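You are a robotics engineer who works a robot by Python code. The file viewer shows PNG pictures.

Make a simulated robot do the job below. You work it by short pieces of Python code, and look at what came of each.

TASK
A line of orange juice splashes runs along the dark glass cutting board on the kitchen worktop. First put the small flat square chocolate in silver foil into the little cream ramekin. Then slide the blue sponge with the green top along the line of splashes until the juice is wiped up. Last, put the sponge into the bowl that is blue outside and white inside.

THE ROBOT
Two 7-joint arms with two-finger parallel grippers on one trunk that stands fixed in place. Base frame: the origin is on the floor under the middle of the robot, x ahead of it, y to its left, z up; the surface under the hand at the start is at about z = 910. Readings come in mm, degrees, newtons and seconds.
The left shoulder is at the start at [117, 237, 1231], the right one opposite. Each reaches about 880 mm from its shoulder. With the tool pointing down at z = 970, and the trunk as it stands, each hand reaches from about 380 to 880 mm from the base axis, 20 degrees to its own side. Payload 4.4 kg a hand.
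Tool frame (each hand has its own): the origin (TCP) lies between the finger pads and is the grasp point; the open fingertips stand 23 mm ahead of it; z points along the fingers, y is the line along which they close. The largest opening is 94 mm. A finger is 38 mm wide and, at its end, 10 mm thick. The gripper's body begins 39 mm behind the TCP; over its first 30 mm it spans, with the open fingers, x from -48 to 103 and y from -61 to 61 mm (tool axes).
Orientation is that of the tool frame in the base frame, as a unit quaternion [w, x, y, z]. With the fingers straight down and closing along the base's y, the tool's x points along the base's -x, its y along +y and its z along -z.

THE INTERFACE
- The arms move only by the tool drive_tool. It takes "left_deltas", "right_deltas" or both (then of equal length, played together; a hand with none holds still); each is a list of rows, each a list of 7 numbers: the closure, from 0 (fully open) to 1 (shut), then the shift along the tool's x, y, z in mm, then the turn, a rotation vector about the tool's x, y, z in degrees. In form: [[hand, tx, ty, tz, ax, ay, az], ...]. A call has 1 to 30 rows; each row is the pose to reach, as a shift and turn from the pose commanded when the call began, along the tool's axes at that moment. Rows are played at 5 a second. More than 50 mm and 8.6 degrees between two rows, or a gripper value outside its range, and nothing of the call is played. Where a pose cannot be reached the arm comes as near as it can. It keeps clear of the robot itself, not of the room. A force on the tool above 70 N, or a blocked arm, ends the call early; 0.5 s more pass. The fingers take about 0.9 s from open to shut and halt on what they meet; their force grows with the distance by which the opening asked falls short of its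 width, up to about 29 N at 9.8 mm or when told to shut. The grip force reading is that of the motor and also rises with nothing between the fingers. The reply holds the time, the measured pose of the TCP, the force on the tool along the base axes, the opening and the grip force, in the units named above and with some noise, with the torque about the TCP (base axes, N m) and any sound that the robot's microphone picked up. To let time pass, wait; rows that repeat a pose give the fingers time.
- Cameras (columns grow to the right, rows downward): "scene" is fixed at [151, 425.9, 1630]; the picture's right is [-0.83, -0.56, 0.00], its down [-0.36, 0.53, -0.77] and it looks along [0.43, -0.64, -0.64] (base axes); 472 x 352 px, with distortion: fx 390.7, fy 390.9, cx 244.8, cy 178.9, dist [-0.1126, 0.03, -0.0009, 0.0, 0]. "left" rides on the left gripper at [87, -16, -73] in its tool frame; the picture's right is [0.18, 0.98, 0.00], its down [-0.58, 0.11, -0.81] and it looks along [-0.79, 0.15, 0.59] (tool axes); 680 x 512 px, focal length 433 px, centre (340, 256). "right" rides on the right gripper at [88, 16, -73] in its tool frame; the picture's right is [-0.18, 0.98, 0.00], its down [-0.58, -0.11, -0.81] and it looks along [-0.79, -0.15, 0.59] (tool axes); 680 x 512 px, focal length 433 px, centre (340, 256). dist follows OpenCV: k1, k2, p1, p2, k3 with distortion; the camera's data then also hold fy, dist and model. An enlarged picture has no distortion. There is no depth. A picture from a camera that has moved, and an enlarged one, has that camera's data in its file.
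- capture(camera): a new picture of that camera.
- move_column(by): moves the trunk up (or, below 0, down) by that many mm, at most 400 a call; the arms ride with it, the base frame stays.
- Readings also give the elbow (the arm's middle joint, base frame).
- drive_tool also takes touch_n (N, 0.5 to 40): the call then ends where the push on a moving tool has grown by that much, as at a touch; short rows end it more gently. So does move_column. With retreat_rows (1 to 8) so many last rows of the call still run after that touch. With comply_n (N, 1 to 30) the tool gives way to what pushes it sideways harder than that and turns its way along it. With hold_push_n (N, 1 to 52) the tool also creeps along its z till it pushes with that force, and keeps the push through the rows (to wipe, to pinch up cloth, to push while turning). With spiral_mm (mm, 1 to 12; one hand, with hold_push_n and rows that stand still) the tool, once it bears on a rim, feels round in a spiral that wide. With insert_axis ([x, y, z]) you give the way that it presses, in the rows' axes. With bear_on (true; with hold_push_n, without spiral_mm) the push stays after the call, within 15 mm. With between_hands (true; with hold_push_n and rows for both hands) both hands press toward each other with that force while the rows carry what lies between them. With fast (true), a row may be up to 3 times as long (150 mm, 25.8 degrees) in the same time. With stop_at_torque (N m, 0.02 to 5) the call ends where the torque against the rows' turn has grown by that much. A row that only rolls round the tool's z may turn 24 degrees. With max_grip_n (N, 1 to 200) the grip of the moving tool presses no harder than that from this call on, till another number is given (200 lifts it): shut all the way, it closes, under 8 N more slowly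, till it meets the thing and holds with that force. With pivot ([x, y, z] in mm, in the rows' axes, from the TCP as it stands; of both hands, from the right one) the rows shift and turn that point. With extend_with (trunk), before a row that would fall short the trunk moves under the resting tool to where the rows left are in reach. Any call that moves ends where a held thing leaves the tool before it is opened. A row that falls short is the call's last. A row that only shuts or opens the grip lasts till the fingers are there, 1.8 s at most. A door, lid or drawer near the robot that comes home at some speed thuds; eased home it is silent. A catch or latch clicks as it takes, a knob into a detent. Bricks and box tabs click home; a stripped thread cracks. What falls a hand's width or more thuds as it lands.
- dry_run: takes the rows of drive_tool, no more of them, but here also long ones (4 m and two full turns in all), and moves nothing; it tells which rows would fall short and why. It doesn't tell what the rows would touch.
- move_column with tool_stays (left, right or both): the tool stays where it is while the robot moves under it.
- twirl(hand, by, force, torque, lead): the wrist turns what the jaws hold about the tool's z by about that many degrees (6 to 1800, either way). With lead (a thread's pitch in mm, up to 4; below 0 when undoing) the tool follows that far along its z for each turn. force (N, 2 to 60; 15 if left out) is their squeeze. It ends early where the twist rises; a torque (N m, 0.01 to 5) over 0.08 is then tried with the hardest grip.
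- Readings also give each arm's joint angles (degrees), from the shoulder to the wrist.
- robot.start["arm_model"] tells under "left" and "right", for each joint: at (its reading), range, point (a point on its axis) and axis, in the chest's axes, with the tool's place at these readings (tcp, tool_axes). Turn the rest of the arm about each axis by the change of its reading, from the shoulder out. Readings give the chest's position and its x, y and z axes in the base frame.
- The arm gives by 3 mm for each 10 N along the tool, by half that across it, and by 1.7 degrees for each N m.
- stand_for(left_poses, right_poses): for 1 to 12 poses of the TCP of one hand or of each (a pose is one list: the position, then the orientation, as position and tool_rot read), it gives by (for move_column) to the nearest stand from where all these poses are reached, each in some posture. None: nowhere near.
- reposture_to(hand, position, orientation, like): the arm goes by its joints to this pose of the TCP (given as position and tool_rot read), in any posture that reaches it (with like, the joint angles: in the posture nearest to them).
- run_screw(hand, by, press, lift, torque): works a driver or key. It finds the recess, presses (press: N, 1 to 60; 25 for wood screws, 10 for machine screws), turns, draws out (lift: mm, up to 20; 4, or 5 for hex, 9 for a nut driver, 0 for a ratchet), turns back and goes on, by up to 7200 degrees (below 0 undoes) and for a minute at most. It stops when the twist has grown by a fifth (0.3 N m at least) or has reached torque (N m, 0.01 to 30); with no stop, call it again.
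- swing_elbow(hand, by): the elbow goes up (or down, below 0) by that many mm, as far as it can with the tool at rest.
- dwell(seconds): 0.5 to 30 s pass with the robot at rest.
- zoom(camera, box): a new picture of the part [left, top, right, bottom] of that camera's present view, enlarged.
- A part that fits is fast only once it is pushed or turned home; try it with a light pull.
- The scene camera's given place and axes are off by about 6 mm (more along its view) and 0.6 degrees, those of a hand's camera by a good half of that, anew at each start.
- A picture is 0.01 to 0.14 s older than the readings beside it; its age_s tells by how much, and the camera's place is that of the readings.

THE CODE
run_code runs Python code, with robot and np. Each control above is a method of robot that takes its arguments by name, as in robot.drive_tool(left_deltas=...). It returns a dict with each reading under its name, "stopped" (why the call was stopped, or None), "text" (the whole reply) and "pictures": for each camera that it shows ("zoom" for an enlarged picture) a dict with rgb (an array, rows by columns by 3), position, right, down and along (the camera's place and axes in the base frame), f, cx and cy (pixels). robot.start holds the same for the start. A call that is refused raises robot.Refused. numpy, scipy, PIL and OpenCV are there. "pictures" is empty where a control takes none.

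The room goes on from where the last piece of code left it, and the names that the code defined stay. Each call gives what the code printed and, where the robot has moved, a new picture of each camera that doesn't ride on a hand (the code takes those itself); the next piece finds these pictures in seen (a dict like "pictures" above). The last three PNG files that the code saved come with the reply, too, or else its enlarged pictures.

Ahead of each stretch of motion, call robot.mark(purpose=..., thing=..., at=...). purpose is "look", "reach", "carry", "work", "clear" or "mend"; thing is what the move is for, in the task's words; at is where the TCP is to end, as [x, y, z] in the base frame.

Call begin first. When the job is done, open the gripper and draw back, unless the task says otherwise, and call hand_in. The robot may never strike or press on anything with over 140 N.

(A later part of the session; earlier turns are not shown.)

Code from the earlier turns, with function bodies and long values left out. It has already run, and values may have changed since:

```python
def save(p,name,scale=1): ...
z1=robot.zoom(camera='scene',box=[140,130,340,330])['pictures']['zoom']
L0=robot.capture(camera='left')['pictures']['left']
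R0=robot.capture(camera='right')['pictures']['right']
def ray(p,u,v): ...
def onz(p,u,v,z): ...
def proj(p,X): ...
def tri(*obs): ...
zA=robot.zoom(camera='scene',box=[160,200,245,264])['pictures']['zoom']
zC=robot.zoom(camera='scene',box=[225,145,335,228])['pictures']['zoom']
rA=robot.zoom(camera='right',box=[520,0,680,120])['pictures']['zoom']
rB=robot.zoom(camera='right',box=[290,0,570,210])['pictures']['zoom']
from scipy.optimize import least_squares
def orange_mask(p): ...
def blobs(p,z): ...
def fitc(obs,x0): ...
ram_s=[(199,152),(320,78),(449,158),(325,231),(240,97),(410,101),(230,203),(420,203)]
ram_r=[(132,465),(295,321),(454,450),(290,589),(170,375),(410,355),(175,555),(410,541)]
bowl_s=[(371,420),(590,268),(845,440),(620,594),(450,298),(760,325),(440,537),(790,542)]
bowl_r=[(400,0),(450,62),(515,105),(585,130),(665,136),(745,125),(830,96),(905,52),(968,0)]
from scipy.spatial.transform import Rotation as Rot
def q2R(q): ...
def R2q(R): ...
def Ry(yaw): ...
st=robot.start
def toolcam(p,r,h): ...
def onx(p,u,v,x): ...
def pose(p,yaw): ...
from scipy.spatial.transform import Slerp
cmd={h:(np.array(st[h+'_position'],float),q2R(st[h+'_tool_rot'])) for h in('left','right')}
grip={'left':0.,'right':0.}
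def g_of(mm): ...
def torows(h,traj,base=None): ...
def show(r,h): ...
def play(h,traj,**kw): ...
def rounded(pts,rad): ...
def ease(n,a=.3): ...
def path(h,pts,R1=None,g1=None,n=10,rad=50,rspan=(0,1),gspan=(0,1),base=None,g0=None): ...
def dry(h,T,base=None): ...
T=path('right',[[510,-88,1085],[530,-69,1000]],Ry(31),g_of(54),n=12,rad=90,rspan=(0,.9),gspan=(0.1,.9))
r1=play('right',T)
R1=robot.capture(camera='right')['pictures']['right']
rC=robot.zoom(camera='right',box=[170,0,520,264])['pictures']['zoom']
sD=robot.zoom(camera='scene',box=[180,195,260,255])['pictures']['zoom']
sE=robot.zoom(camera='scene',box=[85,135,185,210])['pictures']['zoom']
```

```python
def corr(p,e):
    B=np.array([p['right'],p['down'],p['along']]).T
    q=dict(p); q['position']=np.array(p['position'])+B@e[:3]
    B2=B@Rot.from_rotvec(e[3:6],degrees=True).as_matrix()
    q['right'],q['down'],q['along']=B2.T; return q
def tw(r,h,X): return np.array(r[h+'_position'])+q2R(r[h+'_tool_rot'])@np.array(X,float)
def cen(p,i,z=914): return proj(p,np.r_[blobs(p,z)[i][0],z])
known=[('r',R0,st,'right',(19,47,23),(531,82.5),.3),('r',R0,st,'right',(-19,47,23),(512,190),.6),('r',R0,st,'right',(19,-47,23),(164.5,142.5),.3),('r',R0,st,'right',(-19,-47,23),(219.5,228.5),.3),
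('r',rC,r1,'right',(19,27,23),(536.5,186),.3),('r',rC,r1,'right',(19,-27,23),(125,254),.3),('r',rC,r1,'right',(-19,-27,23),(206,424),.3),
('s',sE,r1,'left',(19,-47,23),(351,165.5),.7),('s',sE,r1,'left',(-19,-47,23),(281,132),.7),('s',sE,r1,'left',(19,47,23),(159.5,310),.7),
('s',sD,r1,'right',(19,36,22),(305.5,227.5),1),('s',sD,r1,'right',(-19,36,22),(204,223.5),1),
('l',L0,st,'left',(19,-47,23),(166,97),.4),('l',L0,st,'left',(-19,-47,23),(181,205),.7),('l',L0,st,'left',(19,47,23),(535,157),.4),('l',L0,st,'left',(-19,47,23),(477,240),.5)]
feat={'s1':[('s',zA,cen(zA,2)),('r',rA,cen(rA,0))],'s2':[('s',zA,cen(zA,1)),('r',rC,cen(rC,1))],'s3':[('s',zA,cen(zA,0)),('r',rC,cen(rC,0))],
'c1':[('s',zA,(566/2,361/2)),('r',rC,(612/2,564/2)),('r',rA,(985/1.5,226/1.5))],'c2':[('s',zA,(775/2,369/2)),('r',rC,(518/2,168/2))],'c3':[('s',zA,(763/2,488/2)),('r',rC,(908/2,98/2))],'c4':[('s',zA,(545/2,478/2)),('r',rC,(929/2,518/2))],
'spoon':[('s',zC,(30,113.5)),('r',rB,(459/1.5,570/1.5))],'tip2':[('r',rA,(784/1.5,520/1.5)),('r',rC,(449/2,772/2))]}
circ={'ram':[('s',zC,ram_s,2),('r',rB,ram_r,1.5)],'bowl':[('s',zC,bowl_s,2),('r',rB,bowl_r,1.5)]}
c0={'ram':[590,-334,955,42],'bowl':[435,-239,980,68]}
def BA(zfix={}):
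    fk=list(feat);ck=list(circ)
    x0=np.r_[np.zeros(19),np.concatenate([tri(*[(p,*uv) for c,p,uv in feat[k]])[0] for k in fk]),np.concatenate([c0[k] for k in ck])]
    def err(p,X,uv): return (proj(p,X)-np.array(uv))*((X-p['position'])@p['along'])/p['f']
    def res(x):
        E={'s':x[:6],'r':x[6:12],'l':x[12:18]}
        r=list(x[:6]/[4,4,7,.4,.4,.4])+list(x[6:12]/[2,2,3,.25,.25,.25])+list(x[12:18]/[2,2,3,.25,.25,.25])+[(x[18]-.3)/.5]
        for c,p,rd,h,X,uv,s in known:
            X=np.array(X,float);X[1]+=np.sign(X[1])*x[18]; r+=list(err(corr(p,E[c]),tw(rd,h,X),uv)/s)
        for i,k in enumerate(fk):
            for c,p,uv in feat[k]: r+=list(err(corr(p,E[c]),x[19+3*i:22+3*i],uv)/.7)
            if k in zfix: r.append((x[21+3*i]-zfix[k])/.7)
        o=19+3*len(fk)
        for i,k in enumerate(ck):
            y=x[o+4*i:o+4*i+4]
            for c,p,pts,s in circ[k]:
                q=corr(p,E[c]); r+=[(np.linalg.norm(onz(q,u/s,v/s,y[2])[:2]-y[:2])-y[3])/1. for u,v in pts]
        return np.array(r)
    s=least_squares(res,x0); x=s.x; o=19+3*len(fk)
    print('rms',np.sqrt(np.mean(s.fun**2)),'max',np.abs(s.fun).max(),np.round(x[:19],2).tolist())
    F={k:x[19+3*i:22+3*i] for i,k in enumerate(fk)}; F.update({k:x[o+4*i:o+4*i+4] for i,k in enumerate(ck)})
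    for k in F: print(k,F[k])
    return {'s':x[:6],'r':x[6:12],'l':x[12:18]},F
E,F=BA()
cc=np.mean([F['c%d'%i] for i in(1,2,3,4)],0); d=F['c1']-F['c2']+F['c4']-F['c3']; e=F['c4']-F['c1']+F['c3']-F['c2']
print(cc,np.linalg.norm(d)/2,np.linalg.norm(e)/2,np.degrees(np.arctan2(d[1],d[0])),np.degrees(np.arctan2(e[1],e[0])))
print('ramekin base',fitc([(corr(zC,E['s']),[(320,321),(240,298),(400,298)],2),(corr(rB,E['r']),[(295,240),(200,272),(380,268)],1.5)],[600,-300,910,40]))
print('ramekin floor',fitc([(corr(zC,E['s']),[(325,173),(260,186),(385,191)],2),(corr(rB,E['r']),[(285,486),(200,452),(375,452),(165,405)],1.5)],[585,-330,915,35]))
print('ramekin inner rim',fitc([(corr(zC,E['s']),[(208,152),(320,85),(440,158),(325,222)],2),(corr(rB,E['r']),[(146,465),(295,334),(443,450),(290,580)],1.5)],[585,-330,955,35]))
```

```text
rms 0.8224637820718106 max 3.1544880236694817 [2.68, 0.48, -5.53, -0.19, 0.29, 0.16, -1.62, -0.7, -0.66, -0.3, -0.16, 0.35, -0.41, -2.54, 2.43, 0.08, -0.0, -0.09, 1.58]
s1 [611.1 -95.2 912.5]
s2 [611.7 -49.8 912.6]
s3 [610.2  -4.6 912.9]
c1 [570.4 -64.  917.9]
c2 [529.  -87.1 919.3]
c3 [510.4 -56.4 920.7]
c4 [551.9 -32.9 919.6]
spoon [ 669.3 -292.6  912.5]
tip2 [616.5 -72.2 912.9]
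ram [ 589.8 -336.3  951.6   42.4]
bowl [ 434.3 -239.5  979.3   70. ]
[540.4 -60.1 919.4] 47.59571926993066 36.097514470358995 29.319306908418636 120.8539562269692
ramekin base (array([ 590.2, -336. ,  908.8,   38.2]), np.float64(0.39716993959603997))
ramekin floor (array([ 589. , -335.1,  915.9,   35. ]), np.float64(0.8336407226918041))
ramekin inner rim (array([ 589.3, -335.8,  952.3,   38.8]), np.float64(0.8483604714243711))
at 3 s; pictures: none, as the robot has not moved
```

```python
robot.mark(purpose='reach',thing='small flat square chocolate in silver foil',at=[540.4,-60.1,936])
T=path('right',[[540.4,-60.1,972],[540.4,-60.1,943]],Ry(30),n=5,rad=25,rspan=(0,.6))
r2=play('right',T)
R2=robot.capture(camera='right')['pictures']['right']; save(R2,'R2.png',1.5)
T=[(np.array([540.4,-60.1,z]),Ry(30),grip['right']) for z in np.arange(941.5,932,-1.5)]
r3=play('right',T,touch_n=2.5)
print(r3['text'])
R3=robot.capture(camera='right')['pictures']['right']; save(R3,'R3.png',1.5)
```

```text
t 4.6 stop None pos [541.7, -60.4, 942.7] q [-0.001, -0.258, 0.966, -0.001] F [-0.6, -0.3, 0.4] T [0.0, 0.03, 0.01] open 54.0 gf 0.0 J [72.0, 41.7, -67.0, 107.2, -107.2, 90.4, -132.0] elbow [439.9, -392.2, 1111.3]
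t 6.2 stop stopped in row 6 (right hand): the force on the tool changed by as much as was asked; the commanded pose now lies on the row's line, as far along as the tool got pos [541.7, -61.5, 936.3] q [-0.001, -0.258, 0.966, 0.0] F [0.0, 0.9, -1.2] T [0.02, 0.0, -0.01] open 54.1 gf 0.2 J [71.6, 41.6, -67.3, 107.1, -107.6, 90.0, -132.0] elbow [438.8, -392.5, 1109.7]
t: 6.2
left_position: [587.0, 112.6, 1225.2]
left_tool_rot: [0.0, 0.0, 1.0, 0.0]
left_ft_force: [0.1, -0.4, 0.1]
left_ft_torque: [0.02, -0.03, -0.02]
left_opening: 93.9
left_finger_force: 0.0
left_joint angles: [99.9, 55.0, -61.9, 100.2, -76.9, 102.3, -110.7]
left_elbow: [442.1, 414.6, 1307.8]
right_position: [541.7, -61.5, 936.3]
right_tool_rot: [-0.001, -0.258, 0.966, 0.0]
right_ft_force: [0.0, 0.9, -1.2]
right_ft_torque: [0.02, 0.0, -0.01]
right_opening: 54.1
right_finger_force: 0.2
right_joint angles: [71.6, 41.6, -67.3, 107.1, -107.6, 90.0, -132.0]
right_elbow: [438.8, -392.5, 1109.7]
right joints allow a turn about the tool's z of: [310.0, -40.0]
trunk travel left (down, up): [-222.0, 167.0]
chest position: [72.3, -0.7, 1213.5]
chest axes: [[0.9869, 0.0, -0.1613], [0.0, 1.0, 0.0], [0.1613, 0.0, 0.9869]]
stopped in row 6 (right hand): the force on the tool changed by as much as was asked; the commanded pose now lies on the row's line, as far along as the tool got
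at 6 s; pictures: scene, R2.png, R3.png
```

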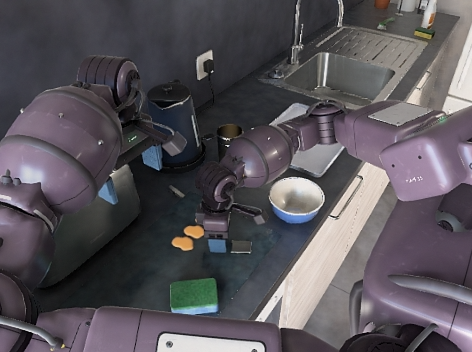

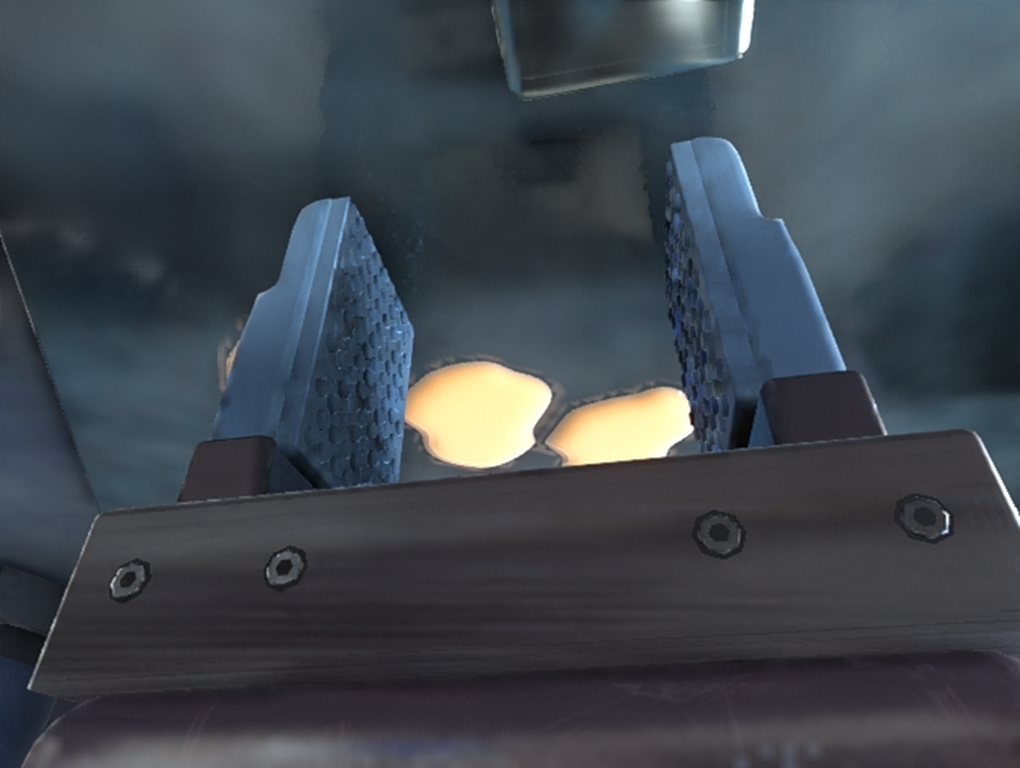

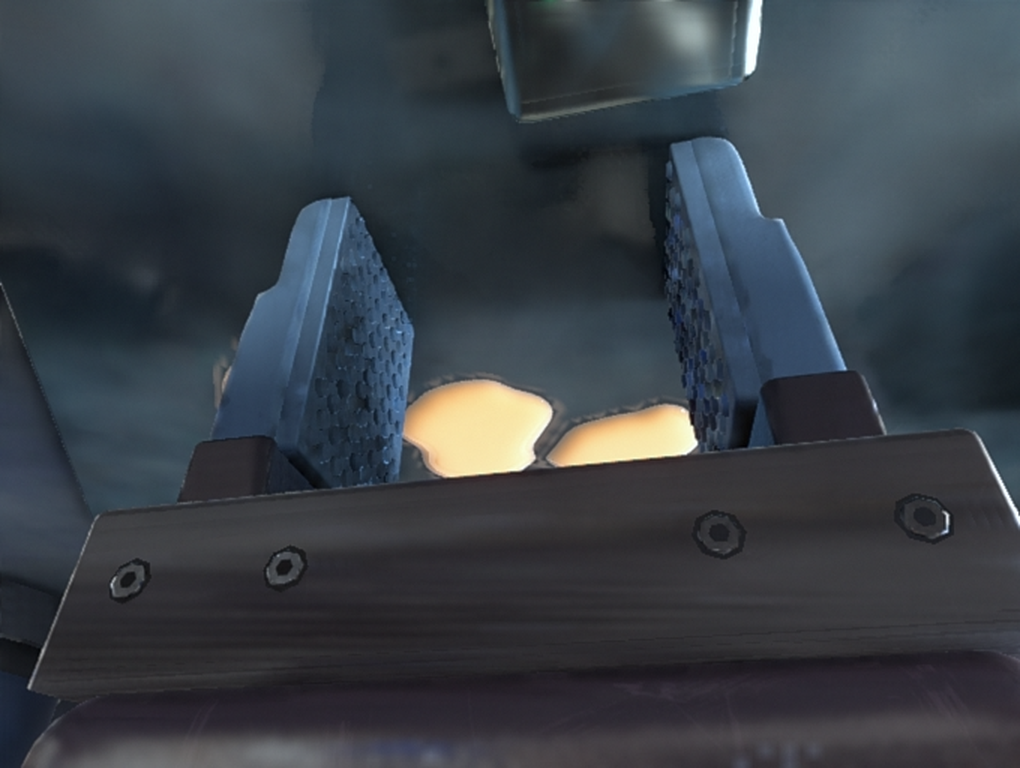

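```python
print(r2['text'])
sF=robot.zoom(camera='scene',box=[195,212,280,276])['pictures']['zoom']; save(sF,'sF.png',2)
rD=robot.zoom(camera='right',box=[300,0,540,180])['pictures']['zoom']; save(rD,'rD.png',1.5)
sG=robot.zoom(camera='scene',box=[140,130,340,330])['pictures']['zoom']; save(sG,'sG.png',2)
```

```text
t: 4.6
left_position: [587.0, 112.7, 1225.4]
left_tool_rot: [0.001, 0.0, 1.0, 0.0]
left_ft_force: [-0.1, 0.4, 0.2]
left_ft_torque: [0.01, -0.02, -0.01]
left_opening: 93.9
left_finger_force: 0.0
left_joint angles: [99.9, 55.0, -61.9, 100.2, -76.9, 102.3, -110.7]
left_elbow: [442.1, 414.6, 1307.8]
right_position: [541.7, -60.4, 942.7]
right_tool_rot: [-0.001, -0.258, 0.966, -0.001]
right_ft_force: [-0.6, -0.3, 0.4]
right_ft_torque: [0.0, 0.03, 0.01]
right_opening: 54.0
right_finger_force: 0.0
right_joint angles: [72.0, 41.7, -67.0, 107.2, -107.2, 90.4, -132.0]
right_elbow: [439.9, -392.2, 1111.3]
right joints allow a turn about the tool's z of: [310.0, -40.0]
trunk travel left (down, up): [-222.0, 167.0]
chest position: [72.3, -0.7, 1213.5]
chest axes: [[0.9869, 0.0, -0.1611], [0.0, 1.0, 0.0], [0.1611, 0.0, 0.9869]]
at 6 s; pictures: sF.png, rD.png, sG.png
```

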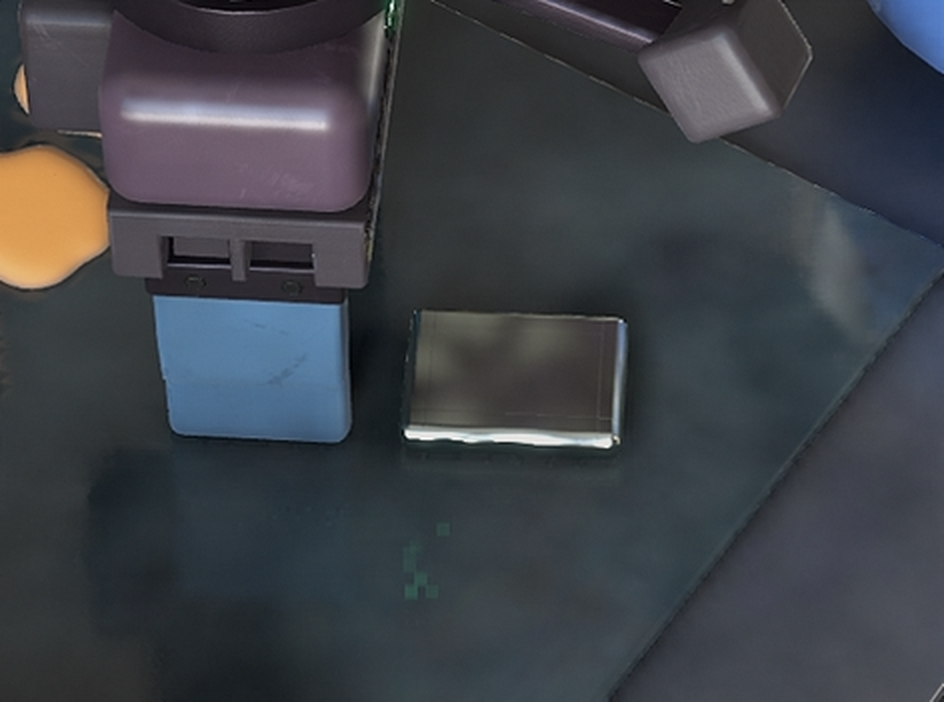

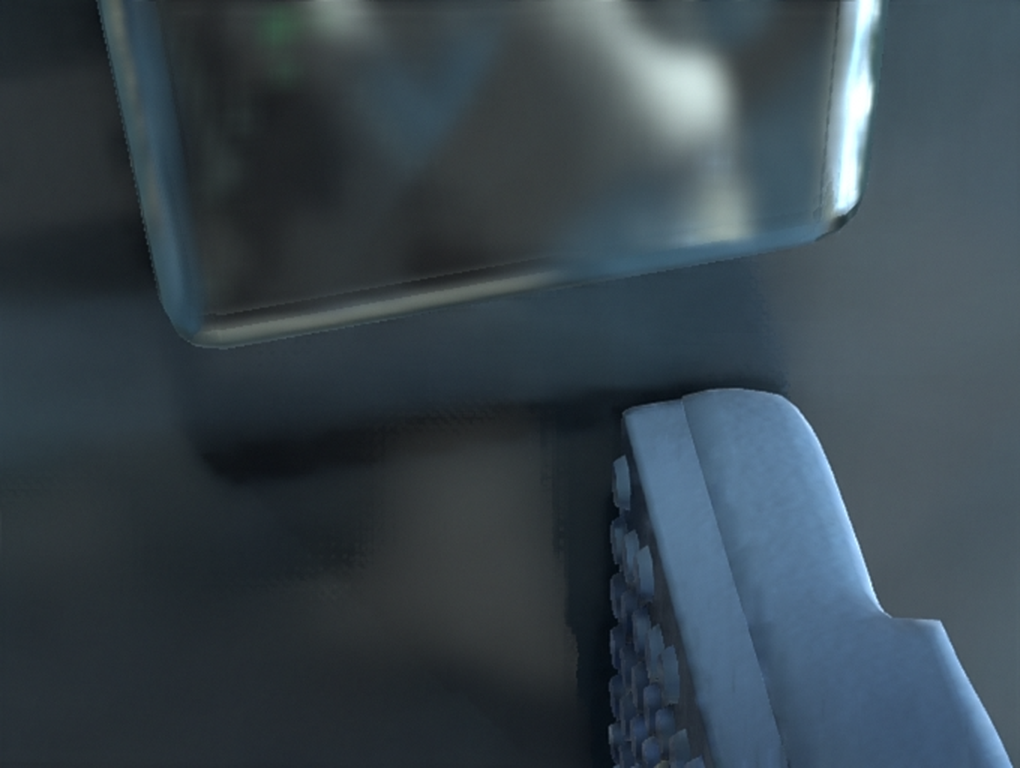

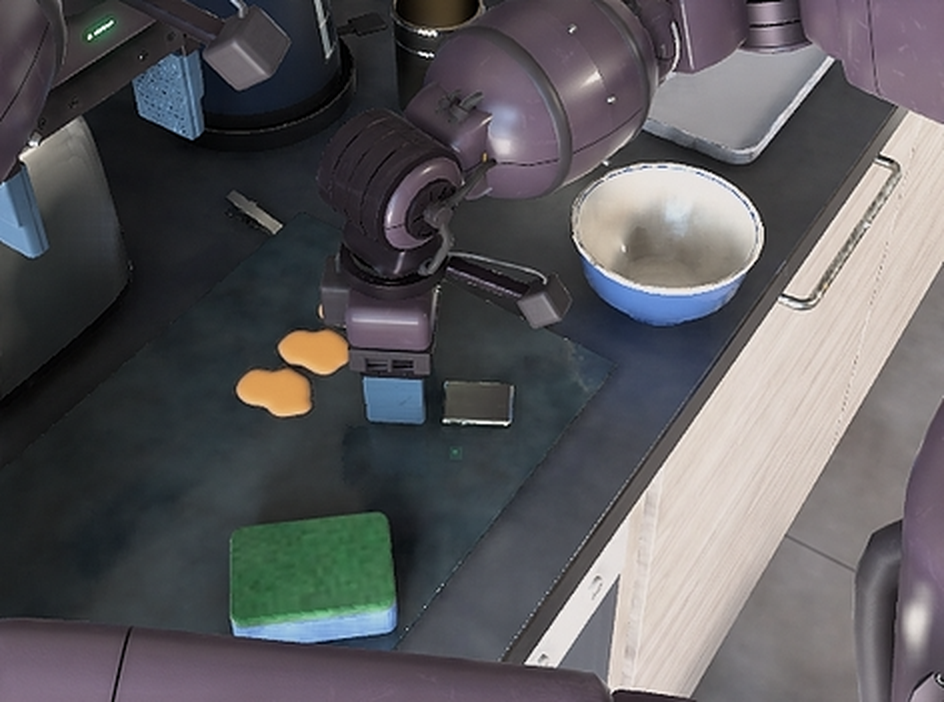

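```python
E,F=BA(zfix={'s1':913.5,'s2':913.5,'s3':913.5})
s_=corr(sF,E['s']); r_=corr(rD,E['r'])
C=[onz(s_,u/2,v/2,919.5) for u,v in [(412,308),(631,317),(622,441),(401,433)]]
print(C,np.mean(C,0))
print([onz(r_,u/1.5,v/1.5,919.5) for u,v in [(172,357),(856,232),(100,0),(884,0)]])
d=C[0]-C[1]+C[3]-C[2]; print(np.degrees(np.arctan2(d[1],d[0])))
cc=np.mean(C,0)
for X in [(103,-61,-39),(103,0,-39),(35,-61,-39)]:
    P=np.r_[cc[:2],937]+Ry(30)@np.array(X); print(P,np.linalg.norm(P[:2]-F['bowl'][:2]))
print(Ry(30).T@(cc-cmd['right'][0]))
dry('right',[(np.r_[cc[:2],950],Ry(30),.4),(np.r_[cc[:2],937],Ry(30),.4)])
```

```text
rms 0.8156291534463972 max 3.1604132619248646 [1.96, 0.89, -5.37, -0.15, 0.34, 0.15, -1.74, -0.71, -0.7, -0.31, -0.12, 0.35, -0.41, -2.54, 2.44, 0.08, -0.0, -0.09, 1.58]
s1 [610.6 -95.2 913.4]
s2 [611.1 -49.8 913.4]
s3 [609.8  -4.7 913.4]
c1 [570.  -64.1 918.4]
c2 [528.7 -87.2 919.8]
c3 [510.2 -56.5 921.1]
c4 [551.7 -33.  920. ]
spoon [ 668.6 -292.3  913.4]
tip2 [616.  -72.1 913.4]
ram [ 589.2 -336.   952.4   42.3]
bowl [ 434.  -239.4  979.8   70. ]
[array([513.5, -73.2, 919.5]), array([471.8, -97.7, 919.5]), array([454.7, -67.4, 919.5]), array([495.4, -43. , 919.5])] [483.8 -70.3 919.5]
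[array([511.1, -74.2, 919.5]), array([493.2, -43.6, 919.5]), array([495.1, -83.2, 919.5]), array([483.4, -49.1, 919.5])]
30.664699547006776
[ 425.1 -174.7  976. ] 65.33275911033382
[ 394.6 -121.8  976. ] 123.97549040827523
[ 484.  -140.7  976. ] 110.66780329386808
[54.5 21.3 16.8]
every row is in reach
at 6 s; pictures: scene
```

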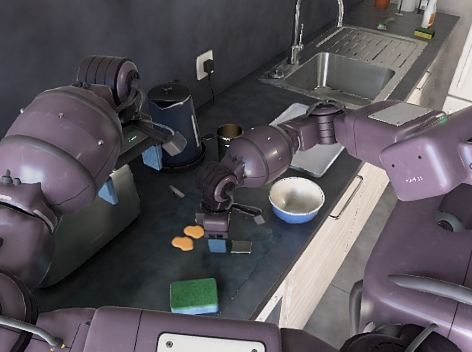

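```python
G=np.array([483.0,-70.6,937.2]); Rg=Ry(30.3)
robot.mark(purpose='mend',thing='small flat square chocolate in silver foil',at=G.tolist())
p0=cmd['right'][0]
T=path('right',[p0+Rg@np.array([3,12,-17]),G+Rg@np.array([-12,0,-15]),G],Rg,n=7,rad=16)
r4=play('right',T)
R4=robot.capture(camera='right')['pictures']['right']; save(R4,'R4.png',1.5)
```

```text
t 8.1 stop None pos [482.8, -70.2, 938.2] q [0.0, -0.261, 0.965, -0.001] F [-0.2, 0.2, -0.5] T [0.0, 0.01, 0.02] open 54.6 gf 0.1 J [69.3, 44.4, -68.3, 118.4, -109.2, 91.1, -124.5] elbow [428.4, -413.9, 1106.9]
at 8 s; pictures: scene, R4.png
```

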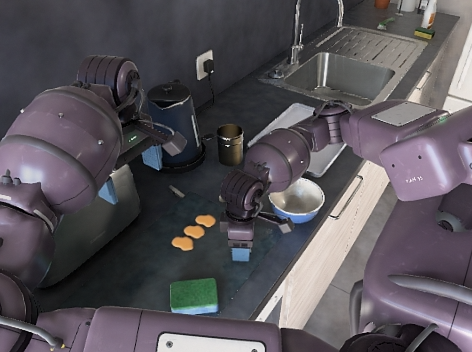

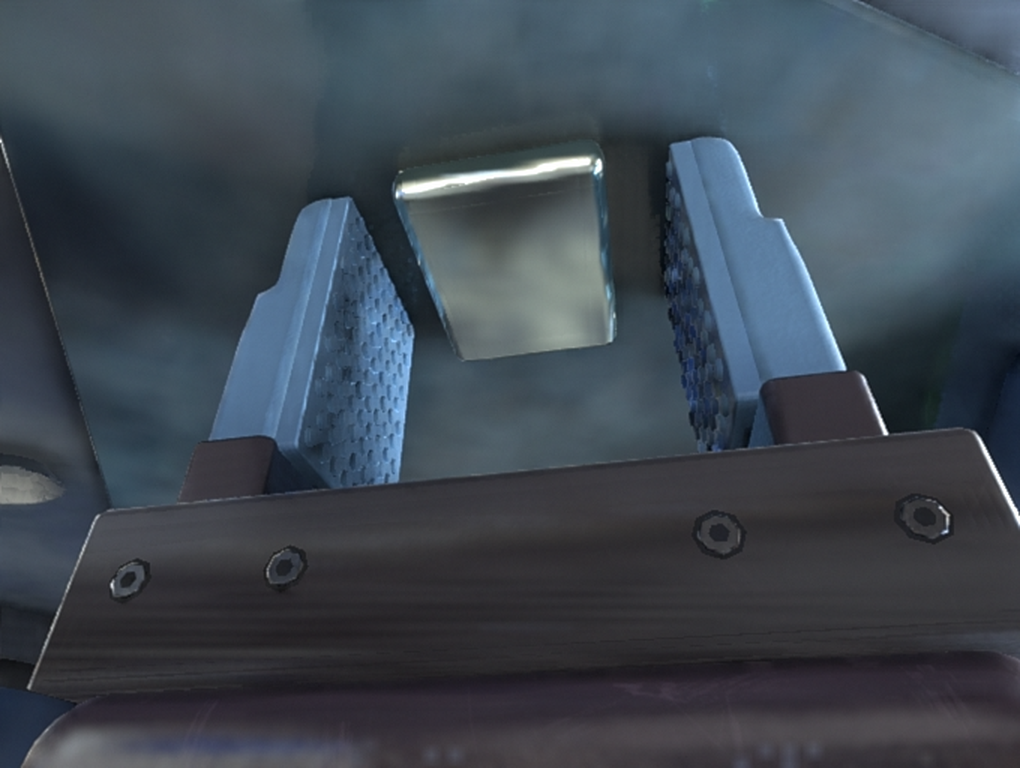

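```python
robot.mark(purpose='reach',thing='small flat square chocolate in silver foil',at=[483,-70.8,937])
G2=G+[0.2,-0.4,-1.0]
r5=play('right',[(G2,Rg,1.0),(G2,Rg,1.0)],max_grip_n=12)
R5=robot.capture(camera='right')['pictures']['right']; save(R5,'R5.png',1.5)
# tin near the ramekin
print('tin',fitc([(corr(R0,E['r']),[(342,246),(378,271),(414,245),(378,226),(352,232),(403,262)],1),(corr(z1,E['s']),[(197,14),(243,8),(220,26)],1)],[700,-330,1010,38]))
print([onz(corr(R0,E['r']),u,v,909) for u,v in [(372,164),(445,209),(320,190),(262,0)]])
```

```text
t 9.0 stop None pos [482.9, -71.1, 937.6] q [0.0, -0.262, 0.965, -0.001] F [0.3, -0.9, 1.1] T [-0.01, -0.05, -0.01] open 38.0 gf 0.1 J [69.2, 44.5, -68.3, 118.3, -109.2, 90.9, -124.7] elbow [426.4, -412.0, 1102.5]
tin (array([ 712.5, -344.1, 1001.9,   43.1]), np.float64(13.566073770434457))
[array([ 673.9, -343.3,  909. ]), array([ 770. , -258.9,  909. ]), array([ 704. , -412.9,  909. ]), array([ 477.1, -410.1,  909. ])]
at 9 s; pictures: scene, R5.png
```

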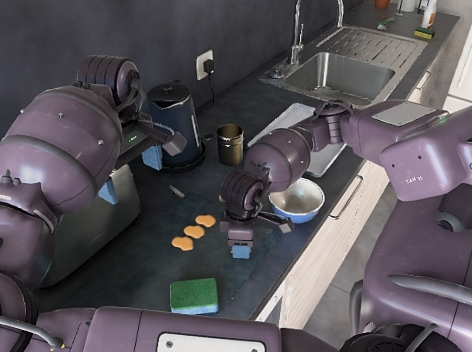

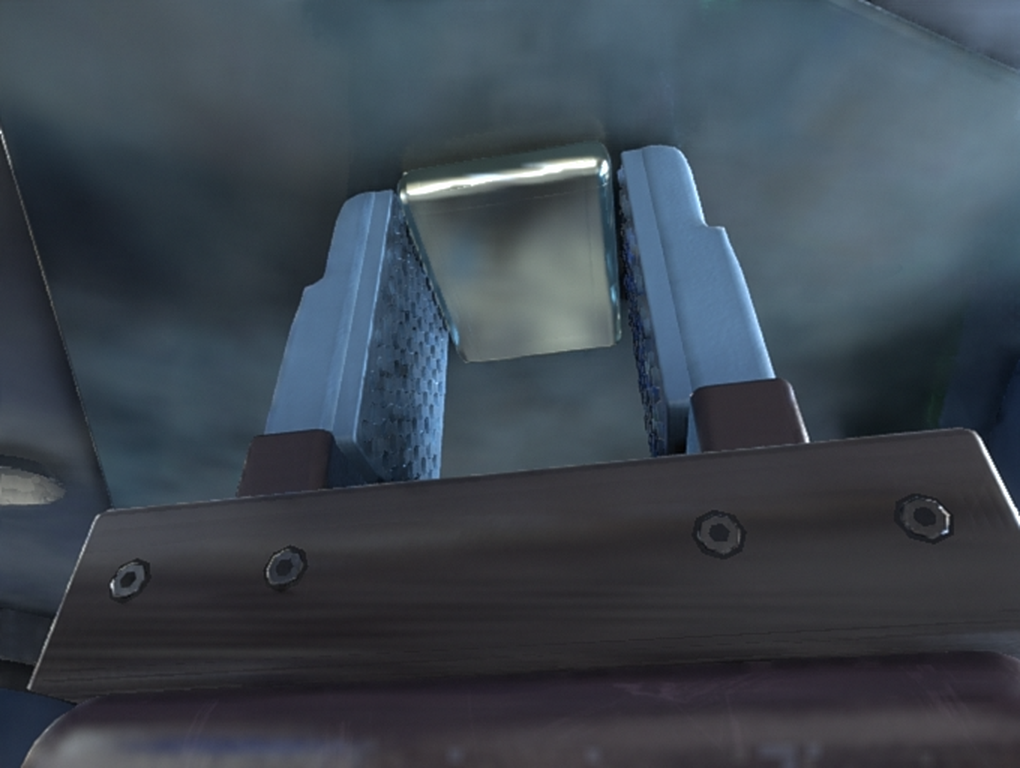

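```python
c=robot.capture(camera='right'); print(c.get('right_opening'),c.get('right_finger_force'))
if not c.get('right_finger_force') or c['right_finger_force']<6:
    c=robot.dwell(seconds=0.5); show(c,'right')
assert 29<c['right_opening']<38 and c['right_finger_force']>6
RM=F['ram'][:2].copy()
robot.mark(purpose='carry',thing='chocolate into the little cream ramekin',at=[RM[0],RM[1],942])
T=path('right',[[486,-74,1020],[RM[0]-6,RM[1]+15,1030],[RM[0],RM[1],995]],Ry(12),n=14,rad=55,rspan=(.15,.9))
r6=play('right',T)
R6=robot.capture(camera='right')['pictures']['right']; save(R6,'R6.png',2)
sH=robot.zoom(camera='scene',box=[222,125,302,185])['pictures']['zoom']; save(sH,'sH.png',2)
```

```text
None None
t 9.7 stop None pos [482.9, -71.3, 937.6] q [0.0, -0.262, 0.965, -0.001] F [0.0, -0.8, -0.4] T [-0.02, 0.01, -0.01] open 34.2 gf 10.7 J [69.2, 44.5, -68.3, 118.3, -109.2, 90.9, -124.7] elbow [426.4, -412.0, 1102.5]
t 13.0 stop None pos [589.5, -334.9, 996.3] q [0.002, -0.107, 0.994, 0.0] F [0.7, -0.1, 0.2] T [0.03, 0.01, -0.02] open 34.1 gf 10.7 J [62.6, 73.9, -55.7, 104.9, -95.7, 85.4, -148.0] elbow [317.0, -552.2, 1188.0]
at 13 s; pictures: scene, R6.png, sH.png
```

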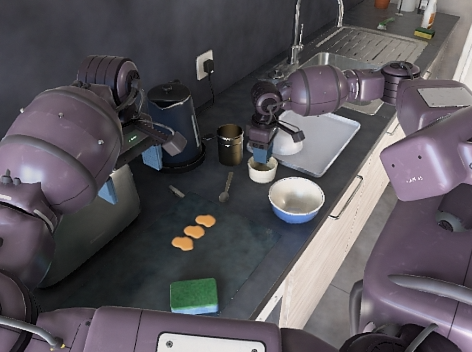

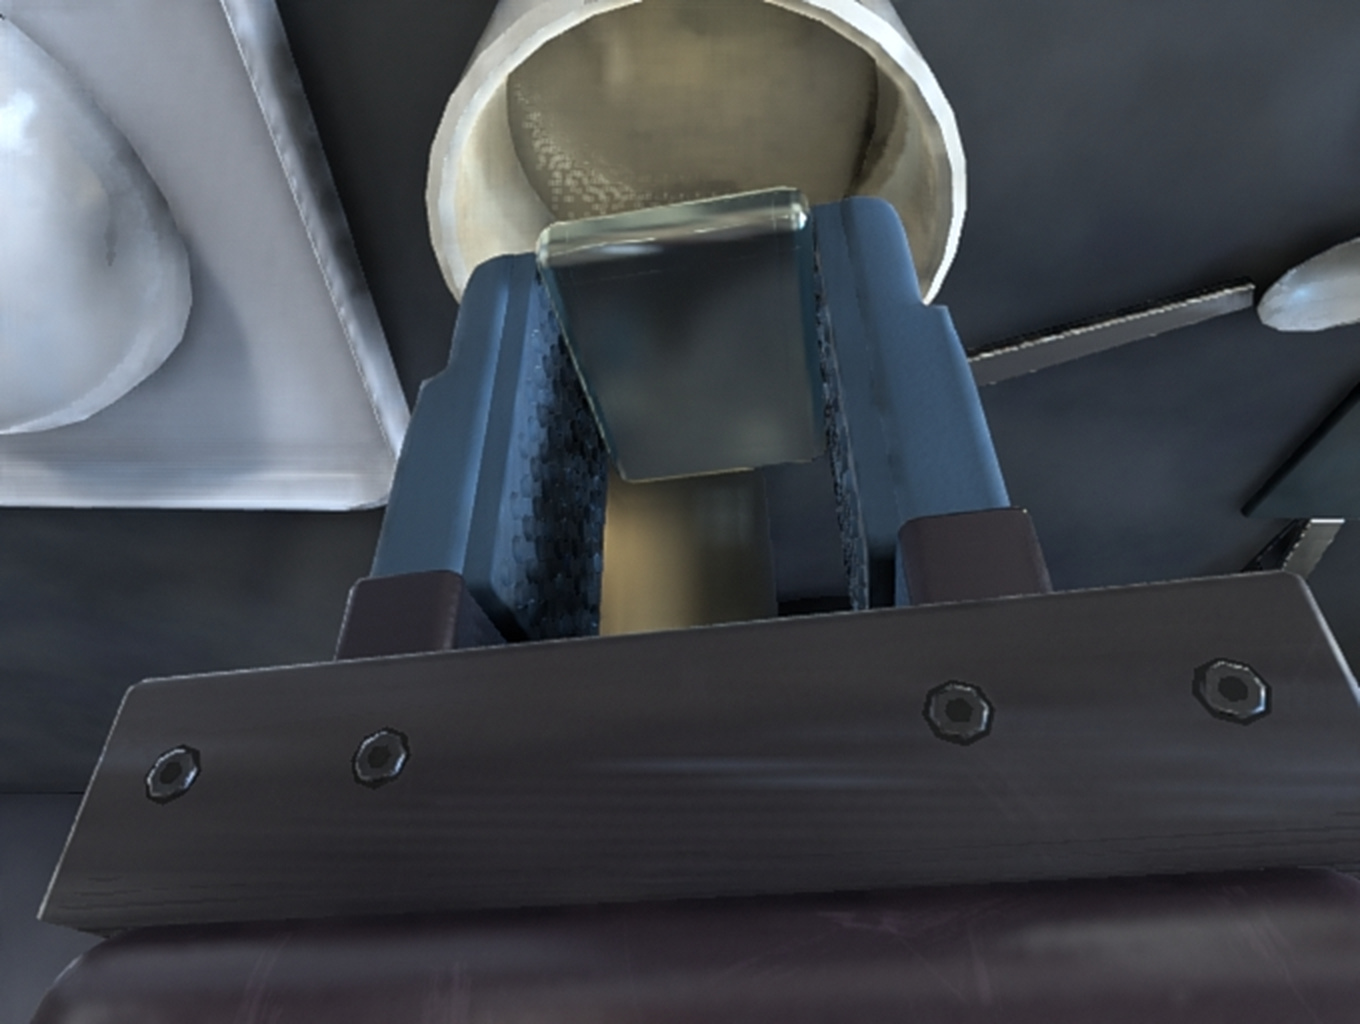

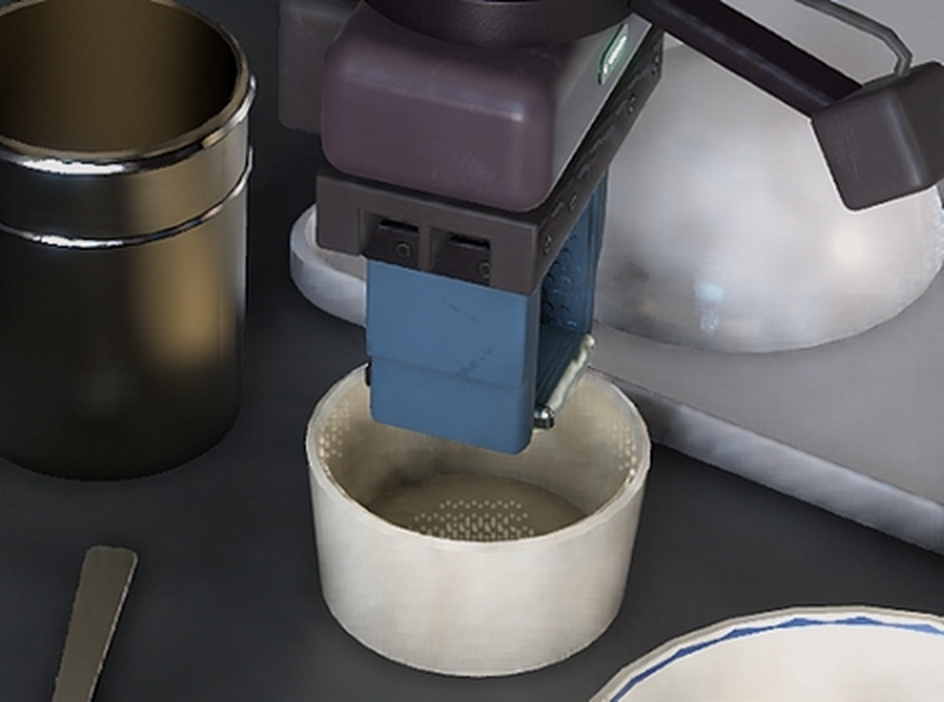

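```python
r_=corr(R6,E['r']); s_=corr(sH,E['s'])
outer_r=[(425,195),(432,250),(455,298),(437,125),(967,180),(958,250),(935,298),(958,125),(930,72)]
outer_s=[(304,445),(325,390),(360,366),(651,450),(630,398),(595,370),(480,549)]
inner_r=[(448,185),(460,125),(490,75),(550,30),(640,2),(820,18),(880,58),(925,115),(948,180),(942,245)]
inner_s=[(317,445),(480,541),(639,450),(370,515),(590,515)]
print(fitc([(r_,outer_r,2),(s_,outer_s,2)],[589,-336,952,42]))
print(fitc([(r_,inner_r,2),(s_,inner_s,2)],[589,-336,952,39]))
print(fitc([(r_,[(508,100),(520,165),(550,212),(878,90),(870,150),(850,192)],2),(s_,[(470,472),(400,487),(540,485),(580,508)],2)],[589,-336,915,35]))
for X in [(19,28,22),(-19,28,22),(19,31,0),(-19,31,0)]: print(X,proj(s_,tw(r6,'right',X))*2)
tc=toolcam(r_,r6,'right')
for uv in [(812,207),(900,215),(922,303),(946,308),(535,253),(472,275),(447,368),(422,385)]: print(uv,onx(tc,uv[0]/2,uv[1]/2,18))
```

```text
(array([ 588.7, -335.1,  953.8,   41.9]), np.float64(1.1617769296575844))
(array([ 588.8, -335.3,  953.9,   39.2]), np.float64(0.78533231410902))
(array([ 588. , -335.1,  918.6,   33.1]), np.float64(0.39941256502356026))
(19, 28, 22) [514.2 457.7]
(-19, 28, 22) [363.  421.6]
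(19, 31, 0) [513.8 390.3]
(-19, 31, 0) [360.3 354.3]
(812, 207) [18.  18.2 26.4]
(900, 215) [18.  28.7 21.9]
(922, 303) [18.  28.7  5.5]
(946, 308) [18.  31.1  4.1]
(535, 253) [ 18.  -19.2  26.4]
(472, 275) [ 18.  -27.8  23.9]
(447, 368) [ 18.  -28.5   6.3]
(422, 385) [ 18.  -31.4   3.9]
at 13 s; pictures: none, as the robot has not moved
```

```python
P=np.array([588.5,-335.6,946.0])
robot.mark(purpose='carry',thing='chocolate into the little cream ramekin',at=P.tolist())
T=path('right',[[588.5,-335.6,980],P],n=9,rad=10)
r7=play('right',T,touch_n=2.5)
R7=robot.capture(camera='right')['pictures']['right']; save(R7,'R7.png',1.5)
sI=robot.zoom(camera='scene',box=[222,125,302,185])['pictures']['zoom']; save(sI,'sI.png',2)
```

```text
t 15.6 stop stopped in row 9 (right hand): the force on the tool changed by as much as was asked; the commanded pose now lies on the row's line, as far along as the tool got pos [587.5, -334.3, 953.5] q [0.002, -0.107, 0.994, 0.0] F [-0.5, -0.1, 1.0] T [0.03, 0.0, -0.02] open 34.1 gf 11.1 J [59.7, 71.9, -57.3, 103.6, -99.1, 82.0, -148.1] elbow [322.4, -550.7, 1164.9]
at 16 s; pictures: scene, R7.png, sI.png
```

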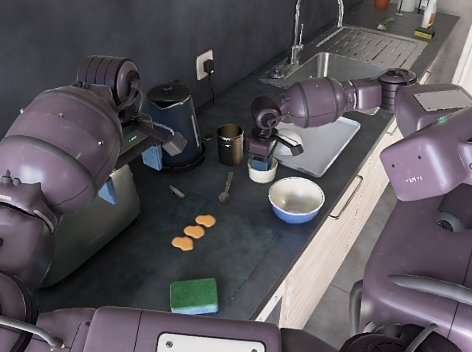

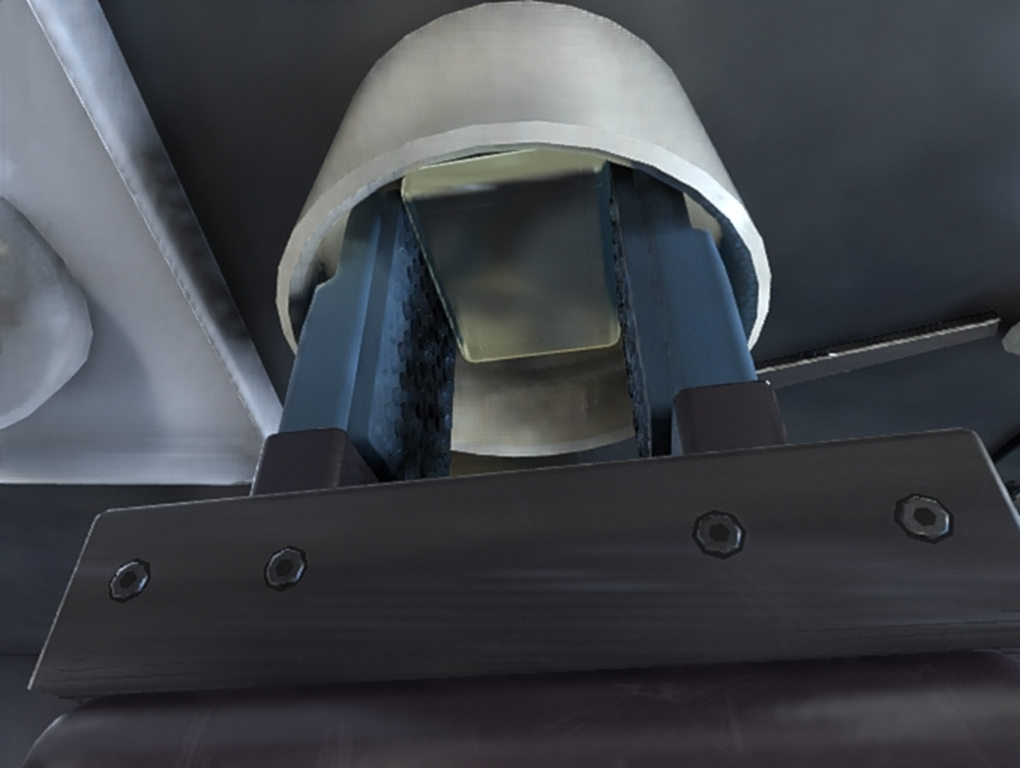

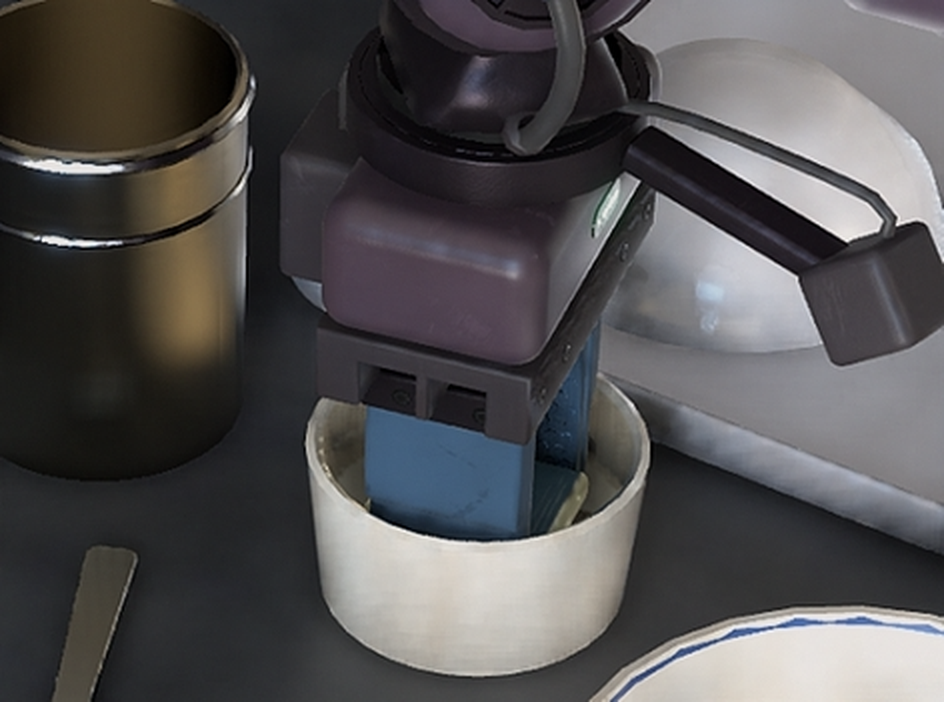

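```python
P=cmd['right'][0]+[1.2,-1.0,0]
robot.mark(purpose='clear',thing='chocolate in the little cream ramekin',at=P.tolist())
Rr=cmd['right'][1]
r8=play('right',[(P,Rr,g_of(38.5))]*3)
print(r8['text'][-300:])
R8=robot.capture(camera='right')['pictures']['right']; save(R8,'R8.png',1.5)
sJ=robot.zoom(camera='scene',box=[155,264,240,328])['pictures']['zoom']; save(sJ,'sJ.png',2)
```

```text
t 16.5 stop None pos [589.5, -335.1, 954.3] q [0.002, -0.106, 0.994, 0.0] F [-0.2, 1.5, 1.4] T [0.02, -0.02, -0.02] open 36.9 gf 0.1 J [59.7, 71.9, -57.3, 103.4, -99.0, 82.0, -148.3] elbow [322.4, -550.7, 1164.9]
1.9, -57.3, 103.4, -99.0, 82.0, -148.3]
right_elbow: [322.4, -550.7, 1164.9]
right joints allow a turn about the tool's z of: [330.0, -20.0]
trunk travel left (down, up): [-222.0, 167.0]
chest position: [72.3, -0.7, 1213.5]
chest axes: [[0.9869, 0.0, -0.1612], [0.0, 1.0, 0.0], [0.1612, 0.0, 0.9869]]
at 17 s; pictures: scene, R8.png, sJ.png
```

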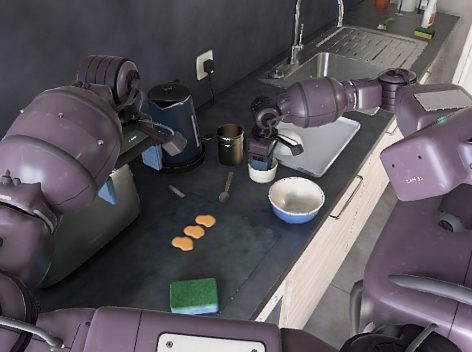

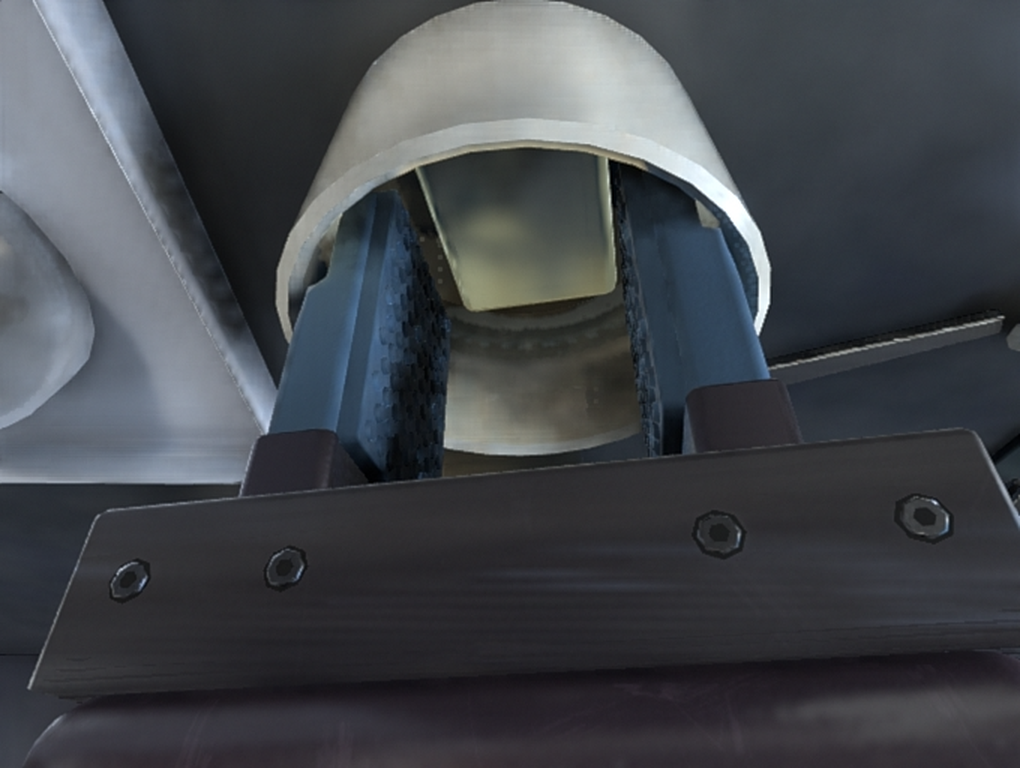

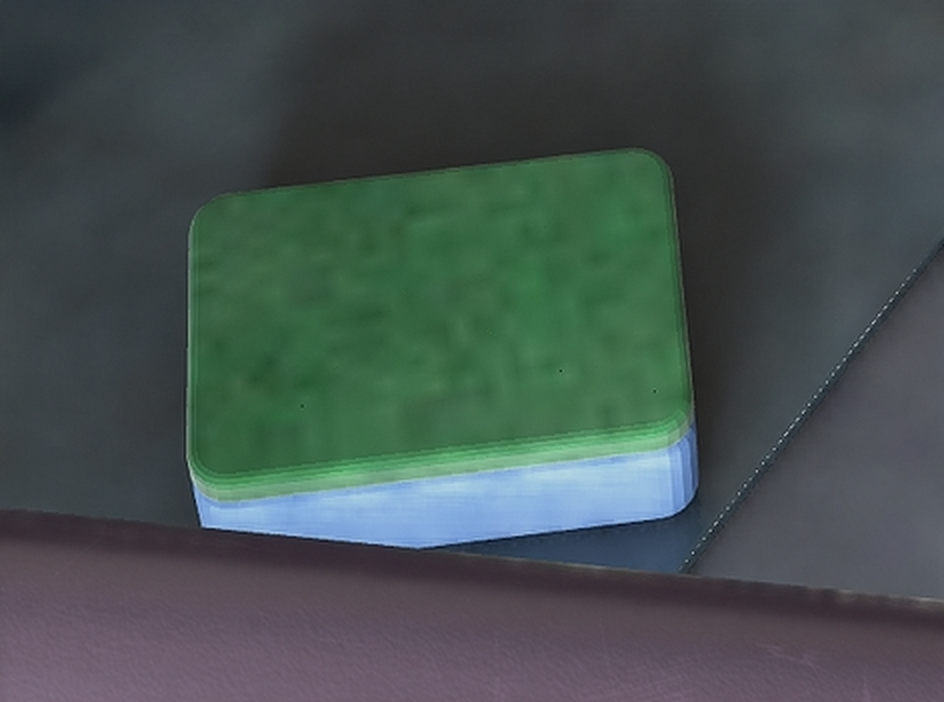

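```python
s_=corr(sJ,E['s'])
b1,b2=onz(s_,440/2,546/2,913),onz(s_,668/2,517/2,913); print(b1,b2)
u=(b1-b2)/np.linalg.norm(b1-b2); n=np.array([-u[1],u[0],0]); print(np.degrees(np.arctan2(u[1],u[0])))
for uv in [(440,474),(440,460),(440,447)]:
    o,d=ray(s_,uv[0]/2,uv[1]/2); print(uv,o+d*((b1-o)@n)/(d@n))
C=[onz(s_,a/2,b/2,941) for a,b in [(190,197),(670,143),(694,428),(185,490)]]; print(C,np.mean(C,0),np.linalg.norm(C[0]-C[1]),np.linalg.norm(C[1]-C[2]))
SP=np.mean(C,0)
pre=np.r_[SP[:2],1015]+Ry(41.5)@np.array([25,0,0])
p0=cmd['right'][0]
Tup=path('right',[p0+[0,0,105],pre+[0,-25,42],pre],Ry(41.5),g_of(94),n=18,rad=55,rspan=(.15,.9),gspan=(.25,.7))
for p,R,g in Tup: print(p,round(g,2))
dry('right',Tup+[(np.array(p),Ry(y),0) for p,y in [([SP[0],SP[1],945],41.5),([610,65,965],0),([610,65,943],0),([610,-120,943],0),([610,-120,1030],0),([434,-239,1030],0),([434,-239,960],0)]])
```

```text
[466.6 130.  913. ] [433.6 100.8 913. ]
41.54069631141192
(440, 474) [465.1 128.7 937.7]
(440, 460) [464.8 128.4 942.4]
(440, 447) [464.5 128.2 946.7]
[array([544.1, 109.7, 941. ]), array([472. ,  46.6, 941. ]), array([429.5,  95.9, 941. ]), array([501.3, 159.1, 941. ])] [486.7 102.8 941. ] 95.87356163356944 65.13551629834197
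[ 588.7 -335.3  960.5] 0.59
[ 588.7 -335.3  977.5] 0.59
[ 588.7 -335.3 1003.2] 0.59
[ 586.8 -329.2 1034.5] 0.59
[ 578.7 -302.4 1056. ] 0.59
[ 567.8 -266.5 1058.2] 0.54
[ 556.8 -230.4 1058.1] 0.45
[ 545.8 -194.3 1058. ] 0.35
[ 534.8 -158.2 1057.8] 0.26
[ 523.8 -122.1 1057.7] 0.17
[ 512.8  -86.  1057.6] 0.08
[ 501.8  -49.9 1057.4] 0.0
[ 490.9  -13.8 1057.3] 0.0
[ 480.4   21.  1056.5] 0.0
[ 472.7   51.1 1048.2] 0.0
[ 469.1   71.7 1033.7] 0.0
[ 468.1   82.5 1020.8] 0.0
[ 468.    86.3 1015. ] 0.0
every row is in reach
at 17 s; pictures: scene
```

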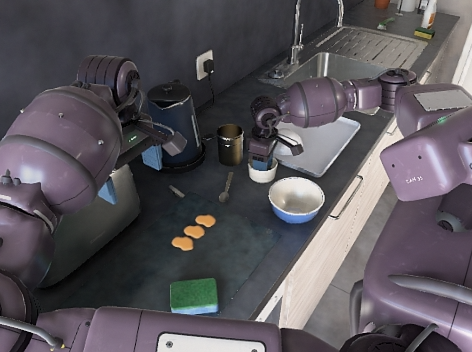

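```python
pre=np.r_[SP[:2],1005]+Ry(41.5)@np.array([15,0,0])
Tup=path('right',[p0+[0,0,85],pre+[0,-20,32],pre],Ry(41.5),g_of(94),n=16,rad=45,rspan=(.15,.9),gspan=(.25,.7))
robot.mark(purpose='reach',thing='blue sponge with the green top',at=[SP[0],SP[1],944])
r9=play('right',Tup)
R9=robot.capture(camera='right')['pictures']['right']; save(R9,'R9.png',2)
sK=robot.zoom(camera='scene',box=[225,145,335,228])['pictures']['zoom']; save(sK,'sK.png',2)
```

```text
t 20.2 stop None pos [478.4, 93.2, 1004.8] q [-0.002, -0.353, 0.936, -0.003] F [0.6, -0.1, -1.0] T [-0.02, 0.03, 0.0] open 42.1 gf 0.0 J [83.9, 22.4, -68.5, 103.7, -102.4, 95.9, -125.6] elbow [483.3, -252.9, 1137.2]
at 21 s; pictures: scene, R9.png, sK.png
```

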